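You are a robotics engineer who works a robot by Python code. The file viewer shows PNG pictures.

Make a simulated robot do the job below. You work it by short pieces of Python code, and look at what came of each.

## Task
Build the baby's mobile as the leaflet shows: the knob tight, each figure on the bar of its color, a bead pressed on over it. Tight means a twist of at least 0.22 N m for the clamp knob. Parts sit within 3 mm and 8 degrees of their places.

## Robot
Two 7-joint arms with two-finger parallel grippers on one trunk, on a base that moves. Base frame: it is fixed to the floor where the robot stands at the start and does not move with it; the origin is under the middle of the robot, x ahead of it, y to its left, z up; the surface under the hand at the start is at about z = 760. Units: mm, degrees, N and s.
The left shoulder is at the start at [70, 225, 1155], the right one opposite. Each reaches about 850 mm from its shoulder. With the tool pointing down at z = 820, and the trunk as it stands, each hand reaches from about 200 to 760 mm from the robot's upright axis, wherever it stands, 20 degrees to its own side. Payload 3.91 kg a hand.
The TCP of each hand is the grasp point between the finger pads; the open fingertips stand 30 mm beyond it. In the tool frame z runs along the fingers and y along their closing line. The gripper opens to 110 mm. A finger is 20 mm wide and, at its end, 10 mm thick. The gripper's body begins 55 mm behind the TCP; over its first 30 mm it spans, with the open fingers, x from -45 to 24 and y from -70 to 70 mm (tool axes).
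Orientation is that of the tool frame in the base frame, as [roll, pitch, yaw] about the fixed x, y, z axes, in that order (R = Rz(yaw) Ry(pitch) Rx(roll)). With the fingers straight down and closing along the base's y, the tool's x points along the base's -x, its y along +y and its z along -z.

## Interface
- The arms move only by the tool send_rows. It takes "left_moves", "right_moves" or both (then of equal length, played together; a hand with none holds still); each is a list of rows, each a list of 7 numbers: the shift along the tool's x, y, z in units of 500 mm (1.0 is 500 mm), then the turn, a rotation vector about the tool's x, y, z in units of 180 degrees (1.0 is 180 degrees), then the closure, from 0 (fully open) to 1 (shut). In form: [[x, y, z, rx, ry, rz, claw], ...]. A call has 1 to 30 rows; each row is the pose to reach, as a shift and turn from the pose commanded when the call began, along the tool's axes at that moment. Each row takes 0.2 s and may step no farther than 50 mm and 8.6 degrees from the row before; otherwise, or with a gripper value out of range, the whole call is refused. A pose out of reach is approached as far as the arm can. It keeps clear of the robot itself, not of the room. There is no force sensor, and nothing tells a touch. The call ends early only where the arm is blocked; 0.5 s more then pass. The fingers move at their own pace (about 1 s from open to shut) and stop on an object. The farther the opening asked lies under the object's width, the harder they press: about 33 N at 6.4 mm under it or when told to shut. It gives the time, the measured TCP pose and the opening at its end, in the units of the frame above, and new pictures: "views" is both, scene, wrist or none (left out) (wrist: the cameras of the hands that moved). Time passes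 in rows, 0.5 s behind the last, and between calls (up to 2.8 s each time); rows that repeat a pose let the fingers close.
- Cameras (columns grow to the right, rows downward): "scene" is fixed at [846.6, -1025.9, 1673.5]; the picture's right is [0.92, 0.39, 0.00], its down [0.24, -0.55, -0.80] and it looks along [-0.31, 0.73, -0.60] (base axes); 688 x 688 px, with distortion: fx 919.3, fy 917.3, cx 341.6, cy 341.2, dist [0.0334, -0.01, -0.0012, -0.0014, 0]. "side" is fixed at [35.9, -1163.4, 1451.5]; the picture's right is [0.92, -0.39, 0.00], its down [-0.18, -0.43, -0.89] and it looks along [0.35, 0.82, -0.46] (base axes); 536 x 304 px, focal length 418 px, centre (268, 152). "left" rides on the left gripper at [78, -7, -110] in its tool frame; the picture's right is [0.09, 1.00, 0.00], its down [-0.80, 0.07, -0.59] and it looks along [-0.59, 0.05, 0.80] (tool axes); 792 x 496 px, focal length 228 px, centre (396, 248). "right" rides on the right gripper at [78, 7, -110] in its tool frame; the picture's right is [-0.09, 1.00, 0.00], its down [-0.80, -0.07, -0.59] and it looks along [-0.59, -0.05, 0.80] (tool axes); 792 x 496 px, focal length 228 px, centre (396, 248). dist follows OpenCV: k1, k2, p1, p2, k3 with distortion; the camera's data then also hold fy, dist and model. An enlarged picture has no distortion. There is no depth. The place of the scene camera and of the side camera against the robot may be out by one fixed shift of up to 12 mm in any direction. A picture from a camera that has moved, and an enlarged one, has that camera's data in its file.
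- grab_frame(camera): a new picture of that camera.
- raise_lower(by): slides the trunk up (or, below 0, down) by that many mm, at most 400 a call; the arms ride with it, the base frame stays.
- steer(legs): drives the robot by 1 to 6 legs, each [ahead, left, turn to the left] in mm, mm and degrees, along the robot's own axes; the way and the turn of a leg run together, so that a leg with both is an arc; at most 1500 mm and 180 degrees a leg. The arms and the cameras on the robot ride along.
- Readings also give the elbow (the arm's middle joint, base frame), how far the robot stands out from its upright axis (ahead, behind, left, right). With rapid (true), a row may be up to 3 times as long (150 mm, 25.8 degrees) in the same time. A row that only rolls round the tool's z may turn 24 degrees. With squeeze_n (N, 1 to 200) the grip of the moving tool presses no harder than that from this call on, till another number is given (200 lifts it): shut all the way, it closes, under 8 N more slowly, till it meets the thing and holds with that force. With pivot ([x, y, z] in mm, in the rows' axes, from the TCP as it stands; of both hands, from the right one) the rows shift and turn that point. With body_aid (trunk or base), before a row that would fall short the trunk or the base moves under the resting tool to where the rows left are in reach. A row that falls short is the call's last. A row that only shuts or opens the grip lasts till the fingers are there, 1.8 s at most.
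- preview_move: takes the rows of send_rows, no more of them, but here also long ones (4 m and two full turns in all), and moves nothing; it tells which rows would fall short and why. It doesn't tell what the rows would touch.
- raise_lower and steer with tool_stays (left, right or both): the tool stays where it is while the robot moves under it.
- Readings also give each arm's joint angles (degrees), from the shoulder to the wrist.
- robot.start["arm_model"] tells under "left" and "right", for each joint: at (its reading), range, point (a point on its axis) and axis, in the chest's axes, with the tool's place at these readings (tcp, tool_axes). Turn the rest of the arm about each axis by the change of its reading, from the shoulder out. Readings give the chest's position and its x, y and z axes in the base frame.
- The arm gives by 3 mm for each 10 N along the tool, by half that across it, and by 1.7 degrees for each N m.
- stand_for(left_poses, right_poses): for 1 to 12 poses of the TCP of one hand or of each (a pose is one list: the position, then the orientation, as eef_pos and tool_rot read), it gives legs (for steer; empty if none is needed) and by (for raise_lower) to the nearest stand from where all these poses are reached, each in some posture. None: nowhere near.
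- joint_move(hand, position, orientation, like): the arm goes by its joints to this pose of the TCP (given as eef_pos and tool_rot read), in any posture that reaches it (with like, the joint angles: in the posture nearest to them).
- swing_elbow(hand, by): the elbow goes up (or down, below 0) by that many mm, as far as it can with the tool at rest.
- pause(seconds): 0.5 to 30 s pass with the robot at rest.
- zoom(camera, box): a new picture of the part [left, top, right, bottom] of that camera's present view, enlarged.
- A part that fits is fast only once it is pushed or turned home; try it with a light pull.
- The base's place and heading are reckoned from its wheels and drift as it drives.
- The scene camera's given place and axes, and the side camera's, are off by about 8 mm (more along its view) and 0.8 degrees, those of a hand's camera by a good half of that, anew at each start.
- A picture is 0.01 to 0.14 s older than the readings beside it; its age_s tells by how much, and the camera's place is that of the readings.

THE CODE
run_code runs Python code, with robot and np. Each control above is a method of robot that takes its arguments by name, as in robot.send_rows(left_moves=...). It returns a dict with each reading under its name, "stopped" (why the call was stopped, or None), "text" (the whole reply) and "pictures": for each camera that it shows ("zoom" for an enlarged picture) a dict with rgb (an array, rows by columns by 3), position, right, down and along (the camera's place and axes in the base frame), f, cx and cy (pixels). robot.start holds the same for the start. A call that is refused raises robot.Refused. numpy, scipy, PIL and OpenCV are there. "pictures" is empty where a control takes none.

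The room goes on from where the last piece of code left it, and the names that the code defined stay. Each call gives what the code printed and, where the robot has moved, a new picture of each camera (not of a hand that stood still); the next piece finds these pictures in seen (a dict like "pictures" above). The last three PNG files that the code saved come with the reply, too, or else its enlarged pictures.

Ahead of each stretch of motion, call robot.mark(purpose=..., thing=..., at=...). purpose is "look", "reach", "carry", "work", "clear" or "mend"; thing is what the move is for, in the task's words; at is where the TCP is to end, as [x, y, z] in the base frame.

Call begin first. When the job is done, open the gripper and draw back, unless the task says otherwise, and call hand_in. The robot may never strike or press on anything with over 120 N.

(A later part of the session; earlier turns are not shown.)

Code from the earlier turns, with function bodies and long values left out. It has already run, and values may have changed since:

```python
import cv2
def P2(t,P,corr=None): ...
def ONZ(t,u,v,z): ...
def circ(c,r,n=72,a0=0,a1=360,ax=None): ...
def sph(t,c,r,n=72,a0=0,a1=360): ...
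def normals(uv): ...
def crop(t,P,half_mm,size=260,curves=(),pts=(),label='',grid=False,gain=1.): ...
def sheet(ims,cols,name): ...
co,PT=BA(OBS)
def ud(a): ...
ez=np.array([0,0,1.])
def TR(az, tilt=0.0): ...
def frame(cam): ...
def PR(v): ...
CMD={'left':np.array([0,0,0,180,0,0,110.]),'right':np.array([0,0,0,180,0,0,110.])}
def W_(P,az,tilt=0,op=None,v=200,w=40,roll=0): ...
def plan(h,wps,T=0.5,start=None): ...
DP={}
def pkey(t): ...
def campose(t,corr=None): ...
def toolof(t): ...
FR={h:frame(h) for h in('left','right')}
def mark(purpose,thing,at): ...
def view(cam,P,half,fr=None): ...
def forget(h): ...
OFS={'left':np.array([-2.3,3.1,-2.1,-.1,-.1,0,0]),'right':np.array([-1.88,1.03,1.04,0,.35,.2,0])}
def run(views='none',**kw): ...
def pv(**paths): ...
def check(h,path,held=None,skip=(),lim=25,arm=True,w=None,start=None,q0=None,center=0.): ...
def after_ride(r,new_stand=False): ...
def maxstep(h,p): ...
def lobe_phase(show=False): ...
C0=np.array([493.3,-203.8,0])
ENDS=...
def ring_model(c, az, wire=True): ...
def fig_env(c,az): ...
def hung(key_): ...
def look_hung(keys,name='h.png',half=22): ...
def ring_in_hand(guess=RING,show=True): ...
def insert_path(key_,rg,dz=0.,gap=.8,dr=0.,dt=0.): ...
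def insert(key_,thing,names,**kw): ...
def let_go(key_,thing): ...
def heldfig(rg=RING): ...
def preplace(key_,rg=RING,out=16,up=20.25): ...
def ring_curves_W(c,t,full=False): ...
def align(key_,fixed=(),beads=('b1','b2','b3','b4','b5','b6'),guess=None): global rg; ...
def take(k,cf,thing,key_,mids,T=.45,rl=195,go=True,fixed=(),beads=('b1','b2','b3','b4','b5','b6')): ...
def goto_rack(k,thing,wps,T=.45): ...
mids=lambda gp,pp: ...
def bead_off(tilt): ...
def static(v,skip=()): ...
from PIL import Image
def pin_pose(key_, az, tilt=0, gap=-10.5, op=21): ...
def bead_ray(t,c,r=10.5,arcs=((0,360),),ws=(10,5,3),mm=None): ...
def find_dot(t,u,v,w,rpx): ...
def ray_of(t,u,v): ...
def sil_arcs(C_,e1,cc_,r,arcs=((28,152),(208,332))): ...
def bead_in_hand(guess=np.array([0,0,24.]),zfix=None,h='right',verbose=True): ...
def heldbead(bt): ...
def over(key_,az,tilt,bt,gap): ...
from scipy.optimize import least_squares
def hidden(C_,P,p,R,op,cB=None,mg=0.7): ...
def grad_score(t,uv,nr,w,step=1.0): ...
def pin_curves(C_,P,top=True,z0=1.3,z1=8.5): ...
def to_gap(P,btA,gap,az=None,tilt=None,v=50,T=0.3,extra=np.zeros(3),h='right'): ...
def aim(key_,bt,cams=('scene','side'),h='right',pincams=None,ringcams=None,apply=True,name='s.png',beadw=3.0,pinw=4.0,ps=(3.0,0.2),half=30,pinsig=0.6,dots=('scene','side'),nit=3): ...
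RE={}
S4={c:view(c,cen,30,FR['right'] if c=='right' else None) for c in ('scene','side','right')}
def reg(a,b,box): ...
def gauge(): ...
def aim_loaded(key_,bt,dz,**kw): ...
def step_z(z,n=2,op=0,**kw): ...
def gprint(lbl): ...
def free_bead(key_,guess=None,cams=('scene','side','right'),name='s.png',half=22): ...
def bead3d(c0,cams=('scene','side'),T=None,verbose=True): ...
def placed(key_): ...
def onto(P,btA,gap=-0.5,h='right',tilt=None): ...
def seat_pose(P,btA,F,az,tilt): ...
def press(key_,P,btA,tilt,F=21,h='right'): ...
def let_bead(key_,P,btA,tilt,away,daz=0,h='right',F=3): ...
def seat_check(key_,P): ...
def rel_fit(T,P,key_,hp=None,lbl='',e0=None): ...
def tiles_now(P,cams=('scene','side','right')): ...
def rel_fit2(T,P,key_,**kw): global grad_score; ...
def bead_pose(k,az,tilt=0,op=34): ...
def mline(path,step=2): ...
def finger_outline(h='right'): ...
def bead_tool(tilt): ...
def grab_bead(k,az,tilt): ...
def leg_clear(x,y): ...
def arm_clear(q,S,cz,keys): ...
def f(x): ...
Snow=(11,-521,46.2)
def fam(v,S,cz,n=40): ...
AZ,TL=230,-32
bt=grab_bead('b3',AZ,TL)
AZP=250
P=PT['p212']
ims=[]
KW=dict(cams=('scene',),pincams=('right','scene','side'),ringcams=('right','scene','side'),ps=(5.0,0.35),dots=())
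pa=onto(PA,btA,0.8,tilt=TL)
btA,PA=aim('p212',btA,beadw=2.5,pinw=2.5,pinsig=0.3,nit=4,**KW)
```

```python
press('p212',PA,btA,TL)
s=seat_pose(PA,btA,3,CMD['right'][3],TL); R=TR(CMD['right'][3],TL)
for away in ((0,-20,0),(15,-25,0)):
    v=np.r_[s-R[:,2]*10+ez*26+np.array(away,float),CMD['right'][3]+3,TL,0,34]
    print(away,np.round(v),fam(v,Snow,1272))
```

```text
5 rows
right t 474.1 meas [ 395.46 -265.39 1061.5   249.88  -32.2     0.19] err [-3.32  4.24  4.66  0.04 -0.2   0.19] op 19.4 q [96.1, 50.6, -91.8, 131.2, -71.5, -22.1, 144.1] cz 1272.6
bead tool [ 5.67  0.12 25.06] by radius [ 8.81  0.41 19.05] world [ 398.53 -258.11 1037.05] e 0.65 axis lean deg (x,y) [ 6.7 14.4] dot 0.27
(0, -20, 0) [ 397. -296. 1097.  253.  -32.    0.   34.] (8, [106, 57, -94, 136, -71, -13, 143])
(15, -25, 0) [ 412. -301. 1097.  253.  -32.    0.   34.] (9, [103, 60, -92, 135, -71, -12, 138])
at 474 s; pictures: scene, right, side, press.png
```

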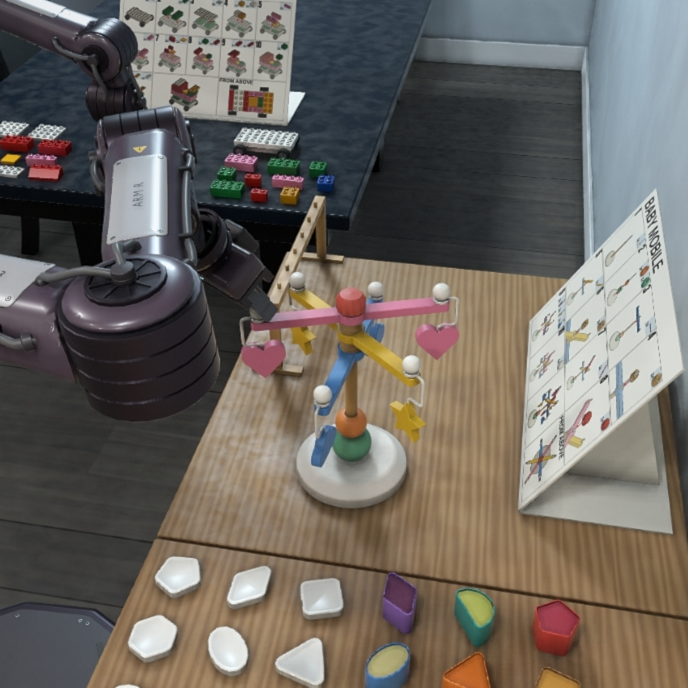

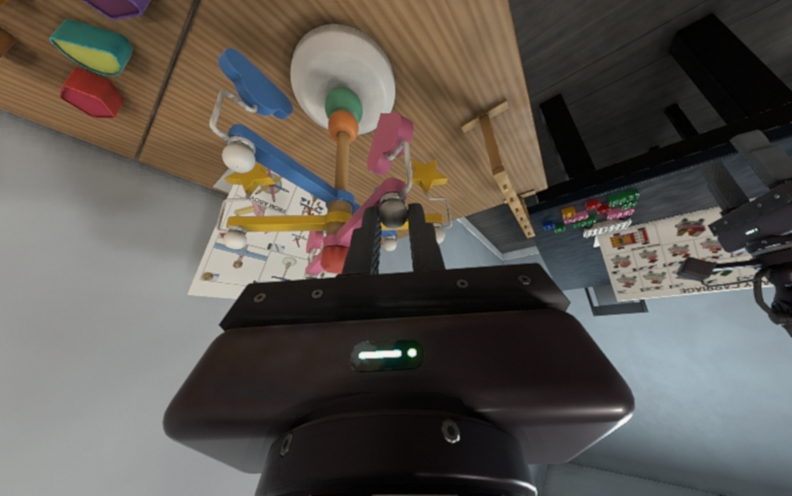

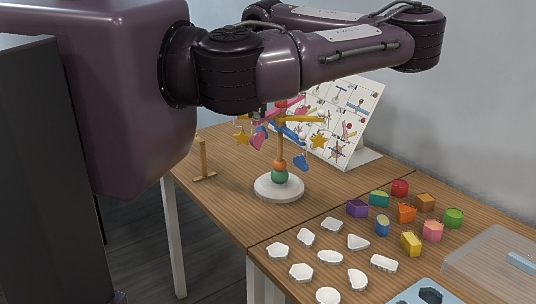

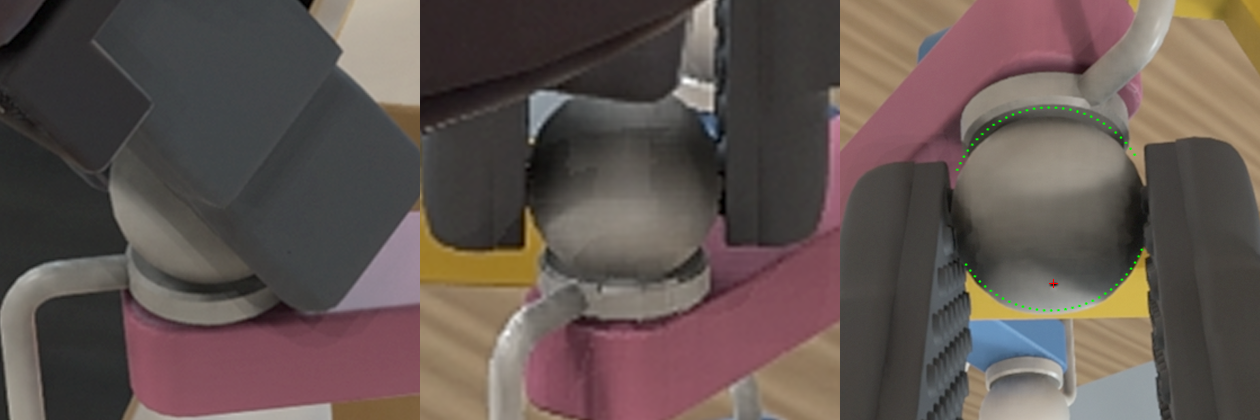

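```python
b=let_bead('p212',PA,btA,TL,(-4,-10,10),daz=2)
rel_fit2(tiles_now(PT['p212']),PT['p212']+[0,0,-0.4],'p212',lbl='now'); sheet(rel_fit.ims,3,'s.png')
```

```text
right t 476.4 meas [ 389.96 -283.49 1106.3   251.78  -31.7     0.19] err [-2.58  2.26 -0.92 -0.06  0.3   0.19] op 34.3 q [107.8, 53.0, -91.8, 135.5, -74.1, -10.7, 147.5] cz 1266.5
bead [ 400.97 -261.7  1039.91] dots ['scene']
p212 bead - pin [-0.46  0.69 -1.66] ring dz,dlat (scene, side) [array([0.22, 0.06]), array([-0.16,  0.91])]
now p212 bead-ring [ 0.06 -0.03  9.32] +- [0.09 0.2  0.19] bead-pin [-0.39  0.38 -1.12] cost 9.0
at 476 s; pictures: scene, right, side, seat.png, s.png
```

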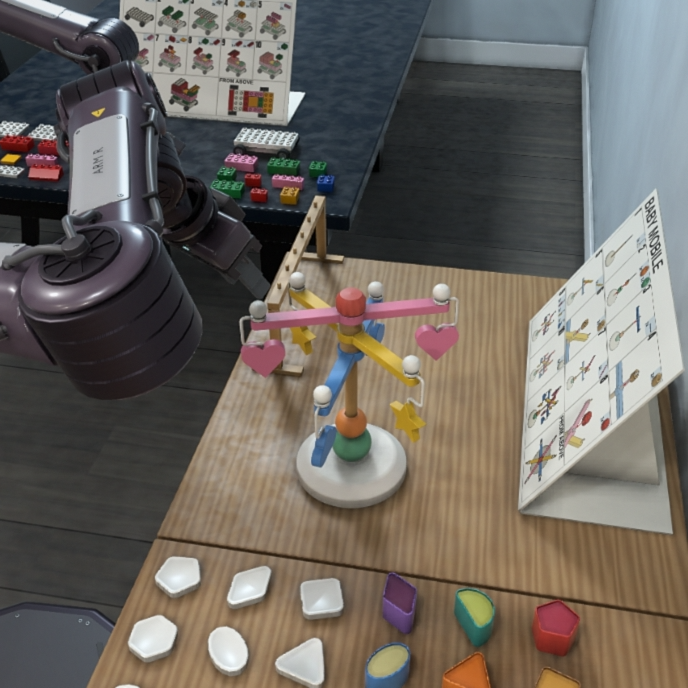

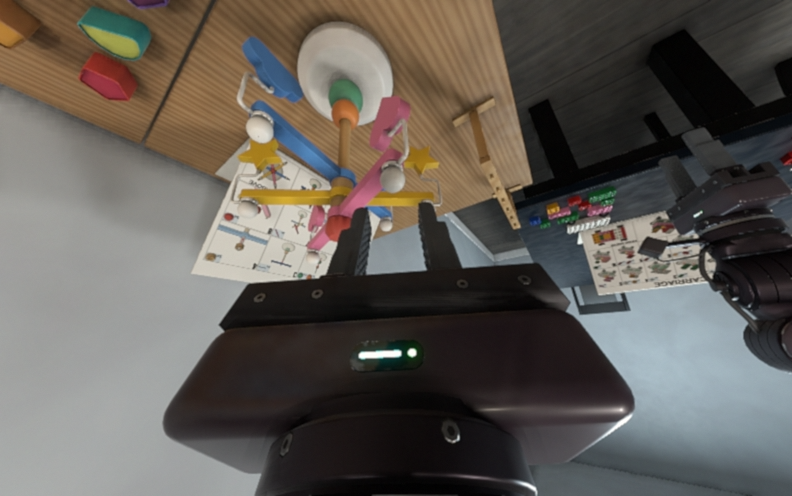

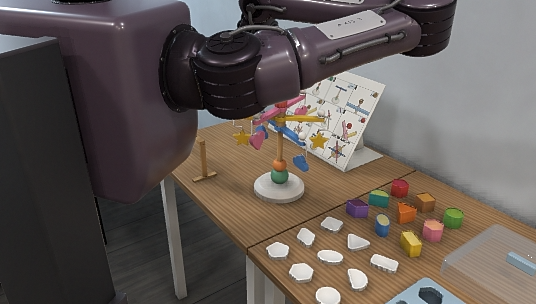

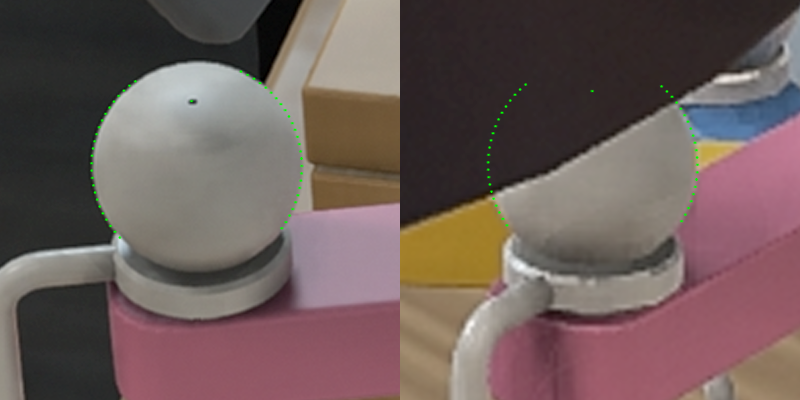

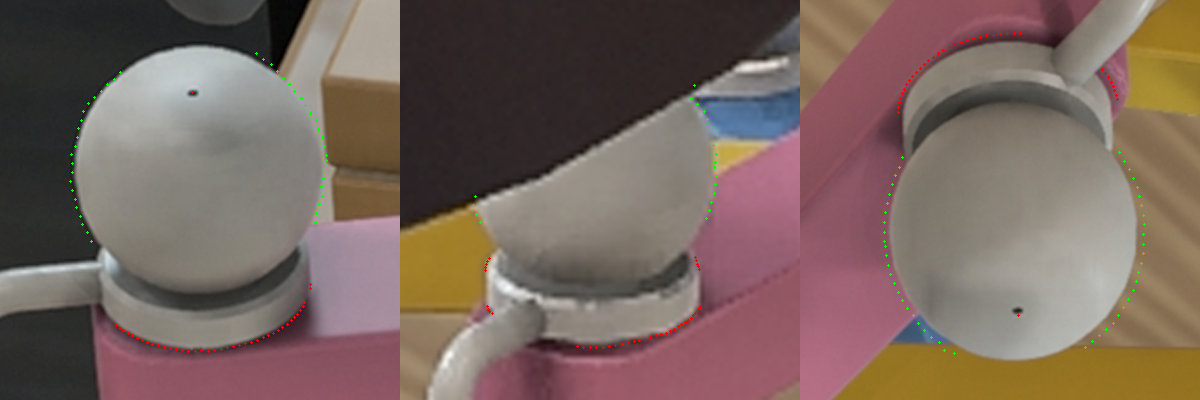

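```python
kc=np.r_[C0[:2],1040.]
tn=view('scene',kc,30,None)
a=crop(S4['scene'],kc,22,size=520,gain=1.3); b=crop(tn,kc,22,size=520,gain=1.3)
def enh2(im):
    g=im[:,:,0].astype(np.float32); g=cv2.GaussianBlur(g,(0,0),2); m=cv2.GaussianBlur(g,(0,0),25)
    o=np.clip(128+(g-m)/m*1100,0,255).astype(np.uint8); return np.dstack([o]*3)
sheet([a,b,enh2(a),enh2(b)],2,'knob.png')
try: print('lobe',lobe_phase())
except Exception as e: print(e)
ALL=[]
for key_,off in (('b96',(0.5,0,0)),('y152',(-0.4,-0.5,-0.2)),('p32',(0,0,0)),('y332',(0.8,0.9,-0.3)),('b276',(-0.1,0,-0.6)),('p212',(-0.3,0.3,-0.4))):
    P=PT[key_]+np.array(off)
    T=tiles_now(P)
    ALL+= [crop(T[c],P-4*ez,17,size=260,gain=1.25,label=key_+' '+c) for c in ('scene','side','right')]
sheet(ALL,6,'all.png')
```

```text
lobe phase in tool 0.3 amp 1.1 world 1.0 top [-2.51  2.83  9.16]
lobe 0.26041753652022914
at 476 s; pictures: knob.png, all.png
```

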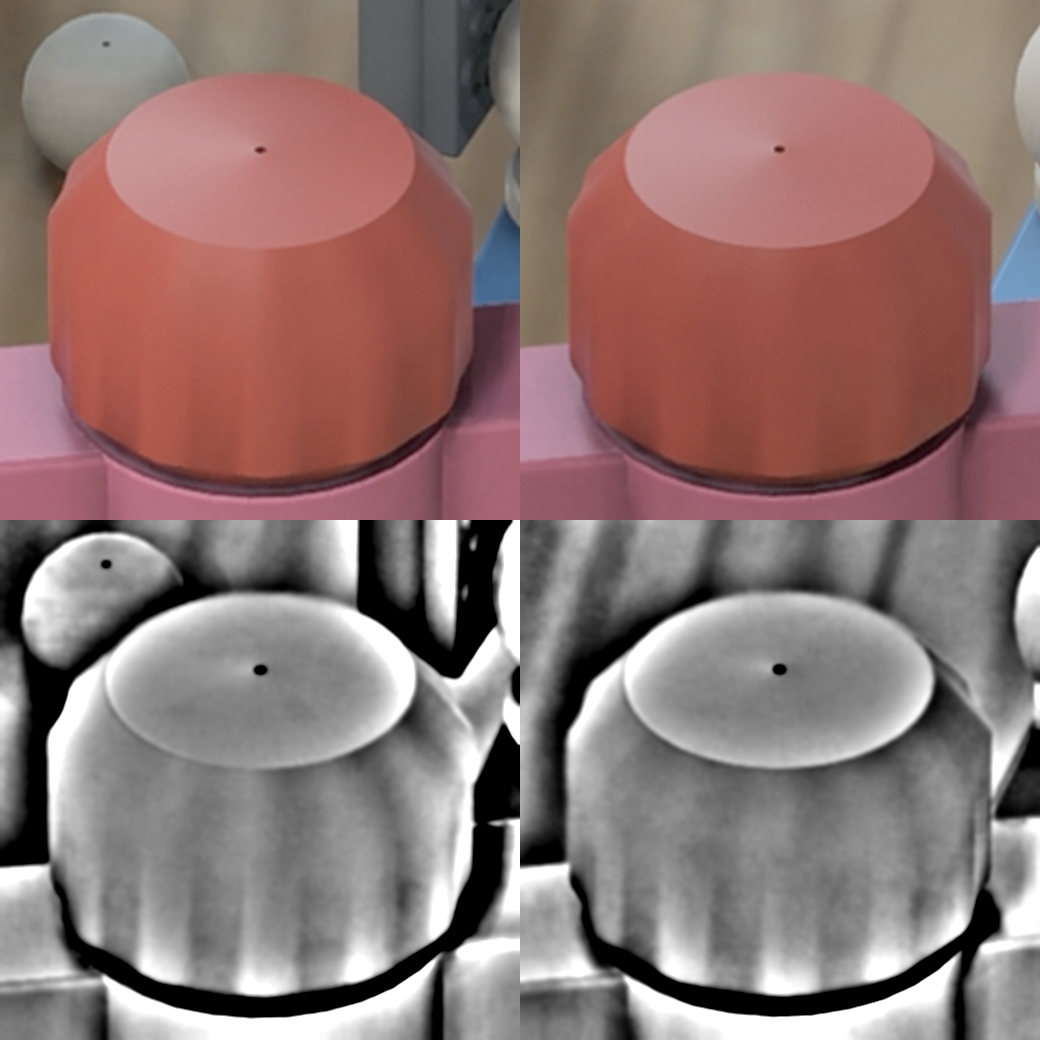

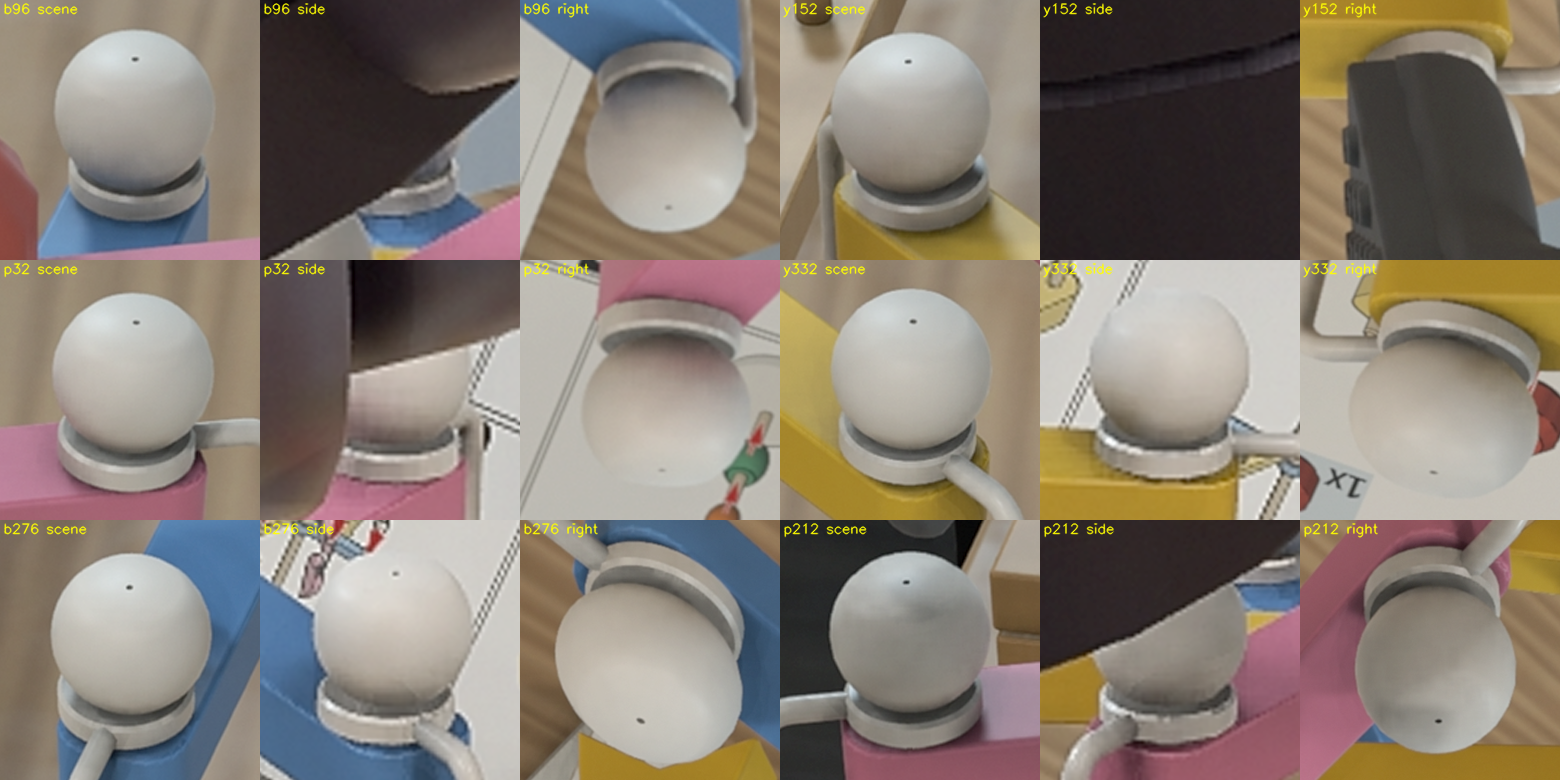

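```python
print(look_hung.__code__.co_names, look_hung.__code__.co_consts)
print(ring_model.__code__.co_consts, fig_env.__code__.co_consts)
BC={}
for key_,off in (('b96',(0.5,0,0)),('y152',(-0.4,-0.5,-0.2)),('p32',(0,0,0)),('y332',(0.8,0.9,-0.3)),('b276',(-0.1,0,-0.6)),('p212',(-0.3,0.3,-0.4))):
    BC[key_]=bead3d(PT[key_]+np.array(off)-1.2*ez,cams=('scene',),verbose=False)
    t=view('scene',BC[key_],30,None); u=P2(t,BC[key_])[0]
    BC[key_]=np.array(ONZ(t,u[0],u[1],PT[key_][2]+off[2]-1.2)).ravel()
for a,b in (('b96','b276'),('y152','y332'),('p32','p212')):
    d=BC[a]-BC[b]; print(a,'angle',round(np.degrees(np.arctan2(d[1],d[0])),1),'mid-C0',np.round((BC[a]+BC[b])[:2]/2-C0[:2],1),'len',round(np.linalg.norm(d),1))
ims=[]
for key_ in ('b96','y152','p32','y332','b276','p212'):
    d=BC[key_][:2]-C0[:2]; a=np.degrees(np.arctan2(d[1],d[0])); c=np.r_[BC[key_][:2],ENDS[key_][1]+1.75]
    for cam in ('scene','right'):
        cc_=c+ud(a)*12-22*ez
        t=view(cam,cc_,50,FR['right'] if cam=='right' else None)
        cur=[np.array([c+ud(a+da)*23-z*ez for z in np.linspace(4,30,8)]) for da in (-8,0,8)]
        ims.append(crop(t,cc_,40,size=380,curves=cur,gain=1.2,label=key_+' '+cam))
sheet(ims,4,'fig.png')
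```

```text
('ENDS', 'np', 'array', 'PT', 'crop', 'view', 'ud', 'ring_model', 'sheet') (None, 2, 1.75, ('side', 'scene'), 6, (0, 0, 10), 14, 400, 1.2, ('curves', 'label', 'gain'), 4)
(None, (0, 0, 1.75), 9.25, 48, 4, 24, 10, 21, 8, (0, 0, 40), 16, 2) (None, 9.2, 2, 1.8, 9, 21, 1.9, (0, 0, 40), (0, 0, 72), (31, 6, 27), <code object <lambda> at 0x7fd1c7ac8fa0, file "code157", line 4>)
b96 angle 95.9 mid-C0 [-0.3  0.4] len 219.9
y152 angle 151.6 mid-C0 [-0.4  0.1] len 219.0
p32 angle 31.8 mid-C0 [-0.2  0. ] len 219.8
at 476 s; pictures: fig.png
```

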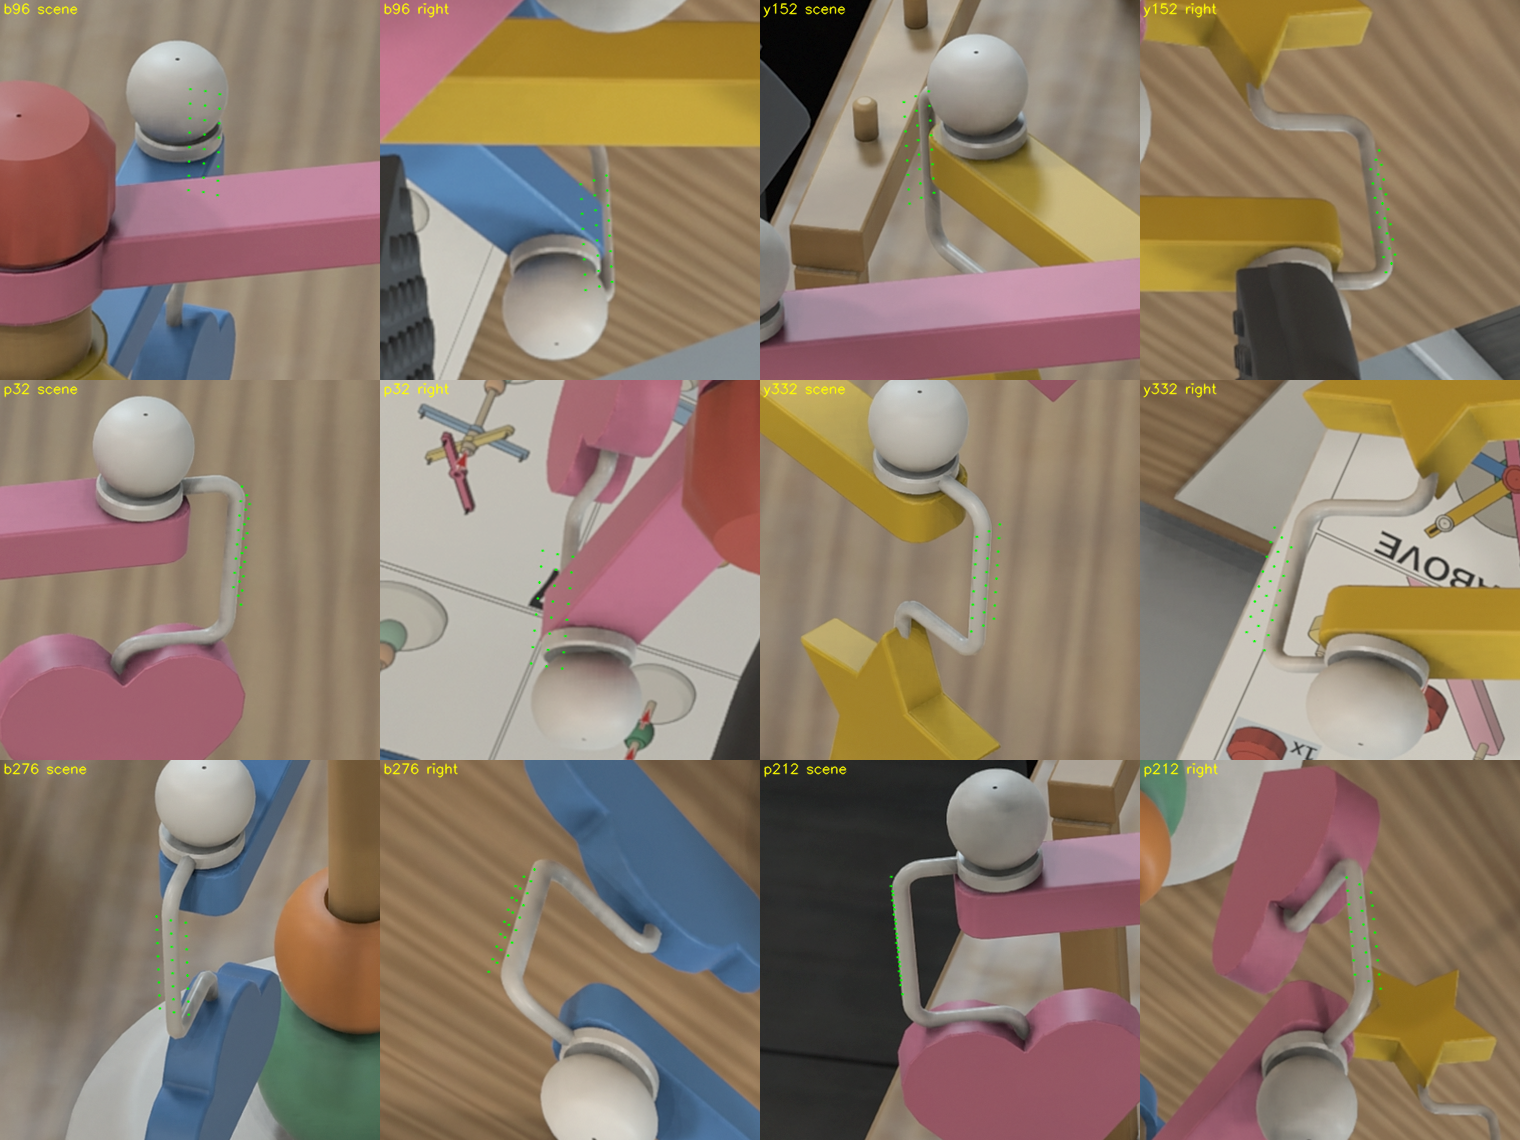

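```python
c=CMD['right']
pa=plan('right',[W_((420,-370,1125),256,-28,50,v=150),W_((470,-480,1130),260,-22,60,v=150)],T=0.45)
print(len(pa),maxstep('right',pa),[ (lambda f: f and f[0])(fam(v,Snow,1268,n=16)) for v in pa[::2]])
check('right',pa,lim=80); pv(right=pa)
```

```text
10 (np.float64(27.9), np.float64(1.76)) [8, 4, 2, 2, 2]
right 10 rows; near: [(('finger', 'Bp212'), (30.6, 0.0)), (('finger', 'pink'), (40.1, 0.0)), (('finger', 'Fp212'), (45.4, 0.0))] ikerr 0.0 q [ 81.  99. -54. 141. -84.  19. 103.]
preview 10 rows: right hand would fall short: row 8, 9, 10 (row 8: joint 4, 5 at its end (1 is at the shoulder); short by 21.0 mm and 1.0 degrees; another posture of the arm reaches the last pose; with body_aid the robot looks for a place from which the rows are in reach)
at 476 s; pictures: scene, side
```

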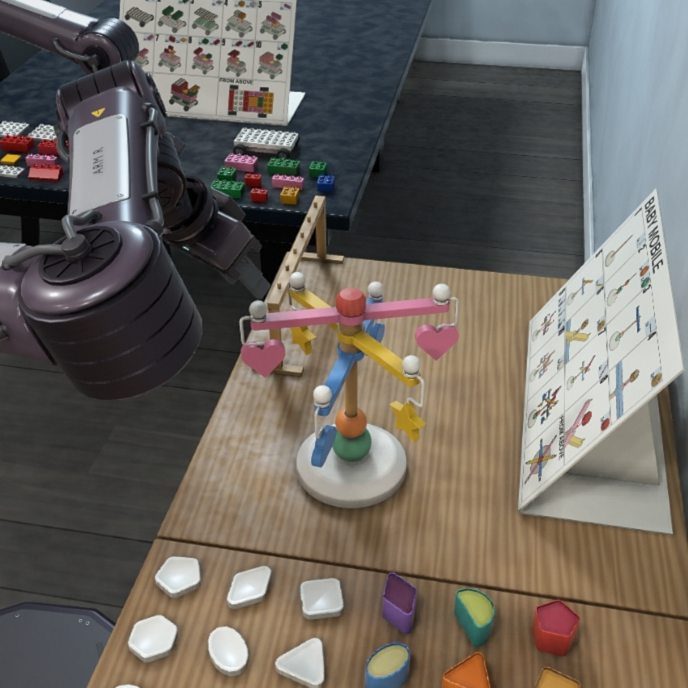

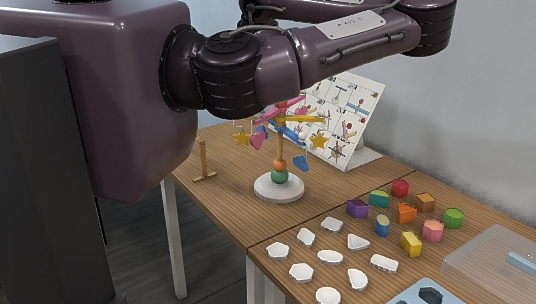

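```python
mark('clear','mobile',CMD['right'][:3]+155*ez)
ofs=OFS['right'].copy()
r=robot.raise_lower(by=155)
after_ride(r,False)
OFS['right'][:]=0; CMD['right'][:6]+=ofs[:6]; OFS['right'][:6]=ofs[:6]
ALL=[]
for key_ in ('b96','y152','p32','y332','b276','p212'):
    P=np.r_[BC[key_][:2],BC[key_][2]+1.2]
    e0={'b96':(0.1,1.1),'y152':(1.1,-0.3),'p32':(0,-0.6),'y332':(0,-0.2),'b276':(-0.8,-0.3),'p212':(0,0)}[key_]
    rel_fit2(tiles_now(P,('scene','side')),P,key_,lbl='final',e0=np.array(e0,float)); ALL+=rel_fit.ims
sheet(ALL,4,'all.png')
t=view('scene',np.r_[C0[:2],920.],200,None)
Image.fromarray(crop(t,np.r_[C0[:2],915.],190,size=900,gain=1.1)).save('whole.png')
```

```text
left [  14.8   29.8 1083.9    1.3   -0.1    0.2   50. ] [114.2, 74.6, -132.3, 111.2, -70.1, -1.3, -100.9]
right [ 390.5 -280.4 1260.3  251.8  -31.7    0.2   34. ] [107.8, 52.9, -92.1, 135.5, -74.0, -11.0, 147.7]
[12.2, -518.8, 46.4] [16.3, -513.8, 1422.5] None
final b96 bead-ring [-0.12 -1.2   9.37] +- [0.14 0.35 0.26] bead-pin [ 0.19 -0.36 -0.83] cost 3.6
final y152 bead-ring [-1.14  0.35  9.2 ] +- [0.13 0.26 0.21] bead-pin [-0.22  0.37 -1.38] cost 2.4
final p32 bead-ring [-0.27  1.45  8.71] +- [0.13 0.33 0.24] bead-pin [-0.08  0.35 -1.38] cost 4.5
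final y332 bead-ring [-0.1   0.35  9.06] +- [0.14 0.32 0.28] bead-pin [ 0.19 -0.36 -0.85] cost 1.6
final b276 bead-ring [0.72 0.51 9.28] +- [0.12 0.24 0.21] bead-pin [ 0.09 -0.06 -0.94] cost 4.7
final p212 bead-ring [ 0.17 -0.05  9.49] +- [0.16 0.31 0.25] bead-pin [-0.15  0.15 -1.13] cost 7.4
at 479 s; pictures: scene, right, left, side, all.png, whole.png
```

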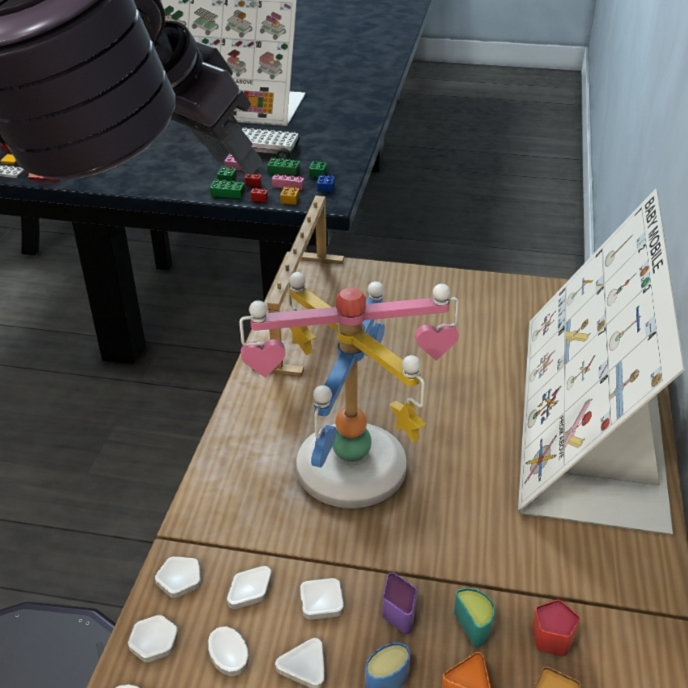

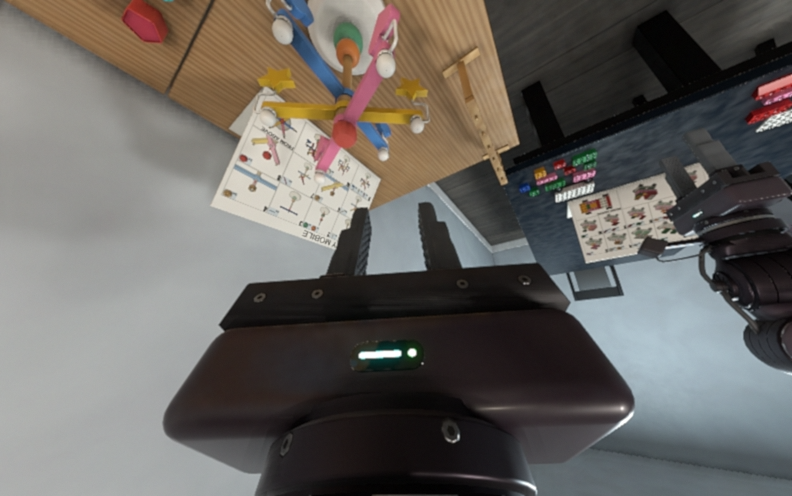

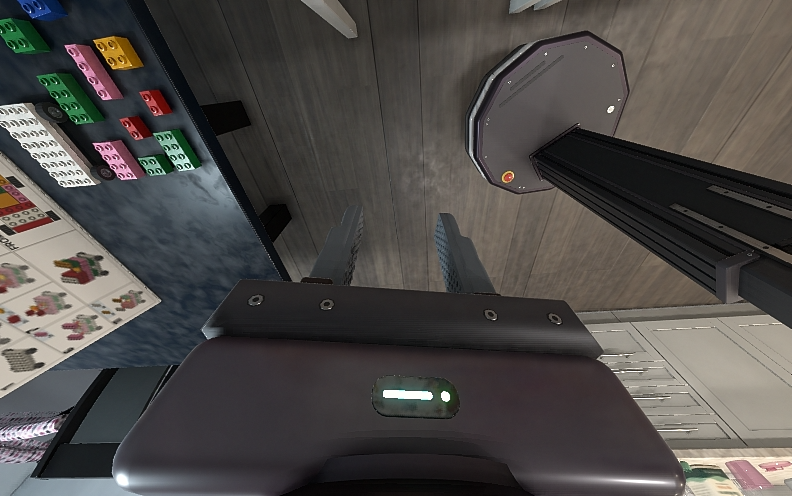

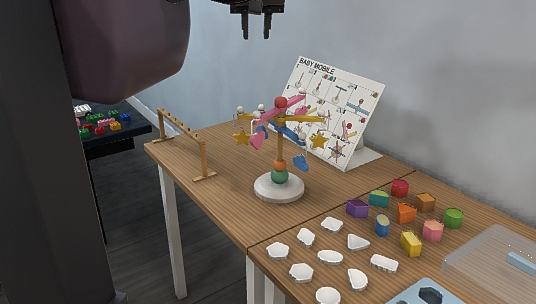

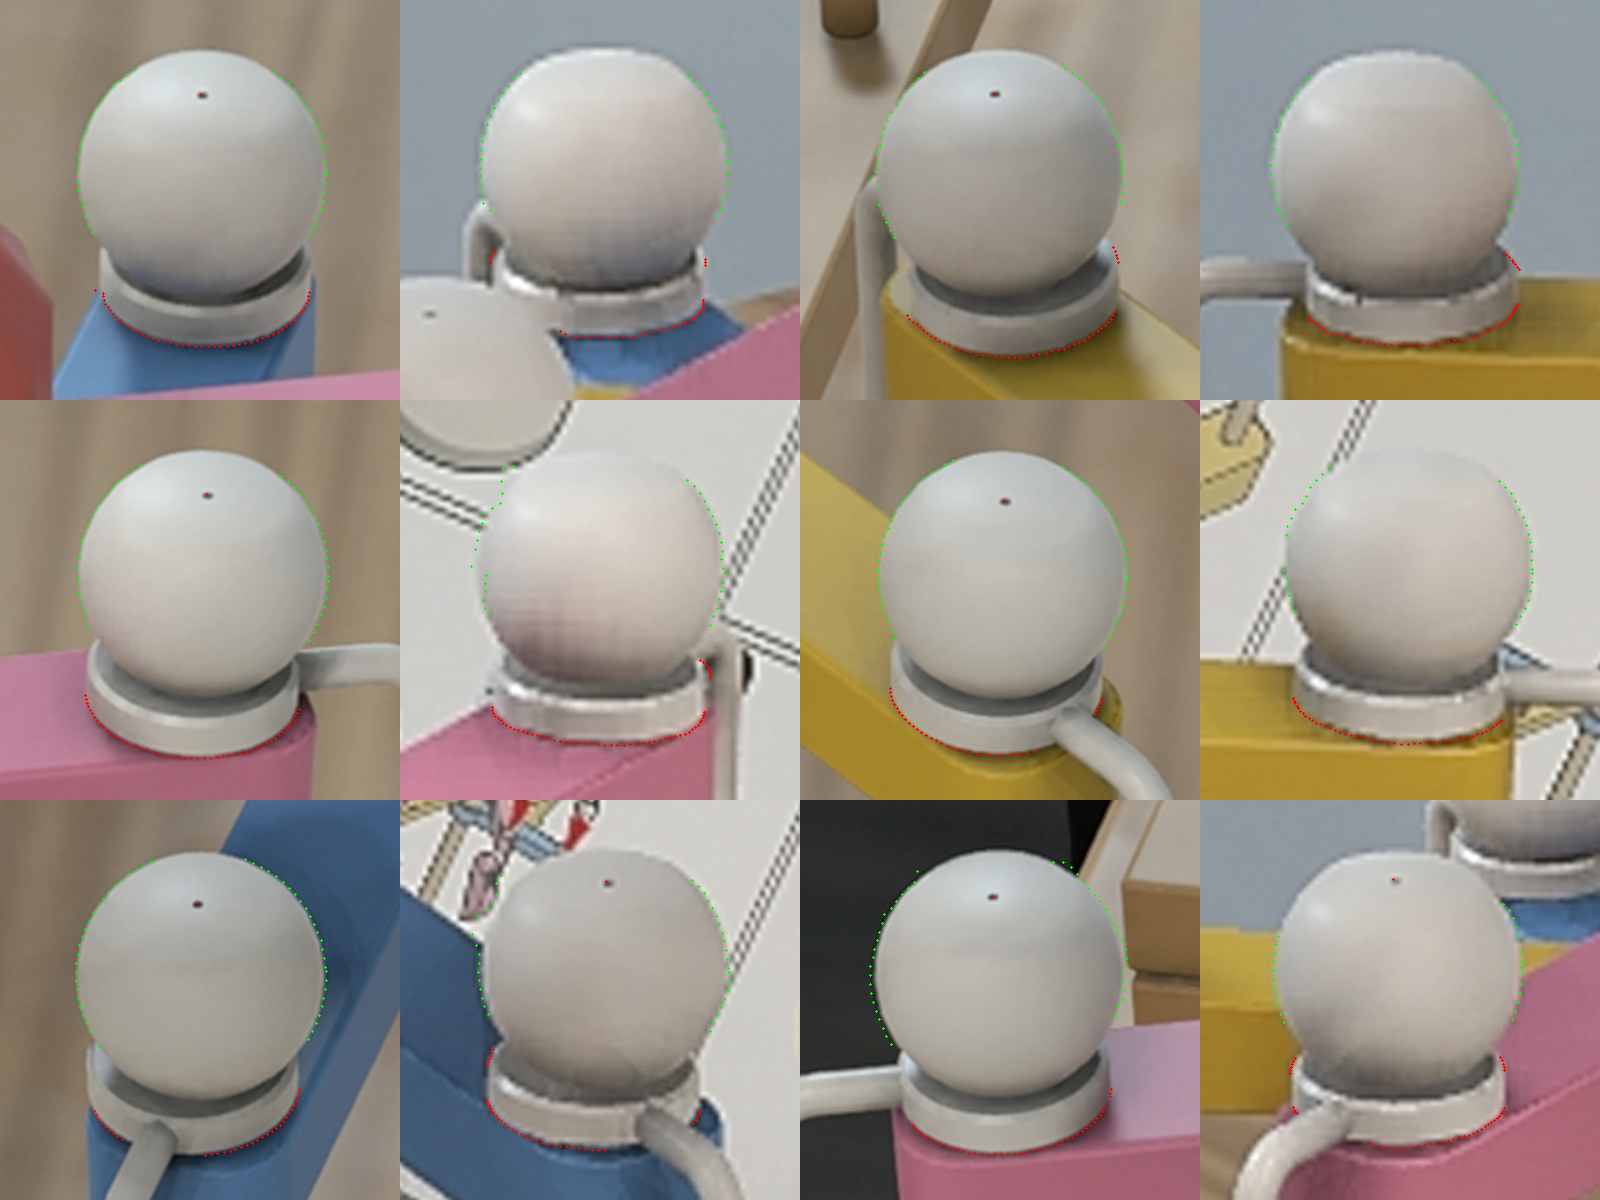

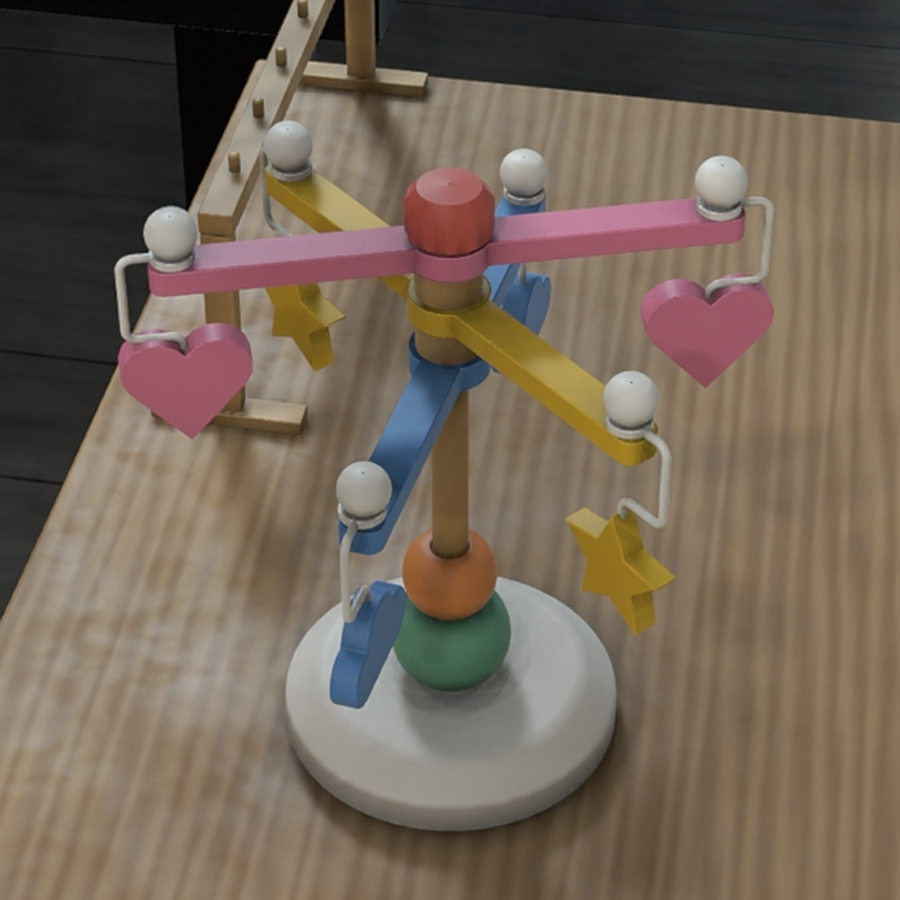

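```python
forget('right'); FR['right']=frame('right'); k=pkey(FR['right']); DP[k]=np.zeros(6)
p,R=toolof(FR['right']); A=[]
for i in range(3):
    DP[k]=np.eye(6)[i]; A.append(toolof(FR['right'])[0]-p)
x0=np.r_[np.linalg.solve(np.array(A).T,CMD['right'][:3]-p),0,0,0]; DP[k]=x0.copy()
TH={n:view('right',BC[n],25,FR['right']) for n in BC}
obs=[]
for n,t in TH.items():
    C_=campose(t)[0]; mm_=np.linalg.norm(BC[n]-C_)/t['f']
    Q=sil_arcs(C_,np.cross(BC[n]-C_,ez),BC[n],10.4,arcs=((0,356),))[0]; uv=P2(t,Q)
    sh,q=grad_score(t,uv,normals(uv),int(7/mm_)); obs.append((t,BC[n],P2(t,BC[n])[0]+sh,mm_))
def f(x):
    DP[k]=x.copy(); return np.concatenate([(P2(t,c)[0]-uv)*m/0.4 for t,c,uv,m in obs]+[(x-x0)[:3]/4,x[3:]/0.6])
s=least_squares(f,x0,loss='soft_l1'); f(s.x); print(np.round(s.x,2),np.round(s.fun[:12]*0.4,1))
ALL=[]
for key_ in ('b96','y152','p32','y332','b276','p212'):
    P=np.r_[BC[key_][:2],BC[key_][2]+1.2]
    e0={'b96':(0.1,1.1),'y152':(1.1,-0.3),'p32':(0,-0.6),'y332':(0,-0.2),'b276':(-0.8,-0.3),'p212':(0,0)}[key_]
    T={c:view(c,P-4*ez,28,None) for c in ('scene','side')}; T['right']=TH[key_]
    global_gs=grad_score; grad_score=lambda t,uv,nr,w,step=1.0:(np.zeros(2),1)
    try: rel_fit(T,P,key_,lbl='final3',e0=np.array(e0,float))
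    finally: grad_score=global_gs
    ALL.append(crop(TH[key_],P-4*ez,17,size=400,gain=1.25,label=key_))
sheet(ALL,3,'all.png')
```

```text
[-3.7  -2.01 -4.43 -0.19 -0.31  0.12] [ 0.1 -0.6 -0.2  0.1 -0.5  2.2  0.4  0.   0.1 -0.2 -0.  -0. ]
final3 b96 bead-ring [-0.12 -1.35  9.42] +- [0.09 0.2  0.19] bead-pin [ 0.19 -0.5  -0.77] cost 10.9
final3 y152 bead-ring [-1.07  0.12  9.32] +- [0.07 0.17 0.18] bead-pin [-0.19  0.03 -1.19] cost 10.0
final3 p32 bead-ring [-0.12  0.63  9.15] +- [0.1  0.16 0.14] bead-pin [ 0.01  0.04 -1.18] cost 13.1
final3 y332 bead-ring [-0.08 -0.03  9.26] +- [0.11 0.1  0.15] bead-pin [ 0.21 -0.81 -0.59] cost 13.3
final3 b276 bead-ring [0.74 0.23 9.42] +- [0.07 0.08 0.14] bead-pin [ 0.06 -0.61 -0.63] cost 14.2
final3 p212 bead-ring [ 0.12 -0.07  9.47] +- [0.07 0.12 0.17] bead-pin [-0.17 -0.23 -0.95] cost 11.6
at 479 s; pictures: all.png
```

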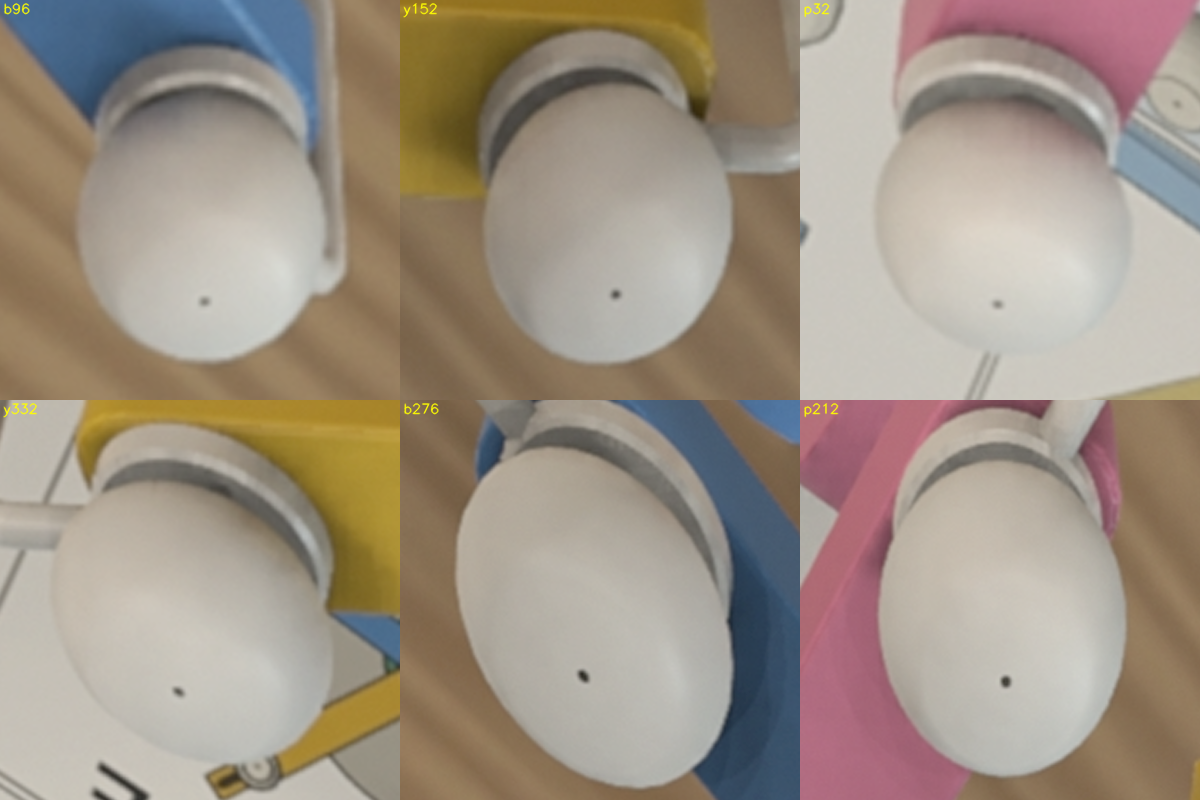

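Request:
hand_in()

```text
Handed in.
```

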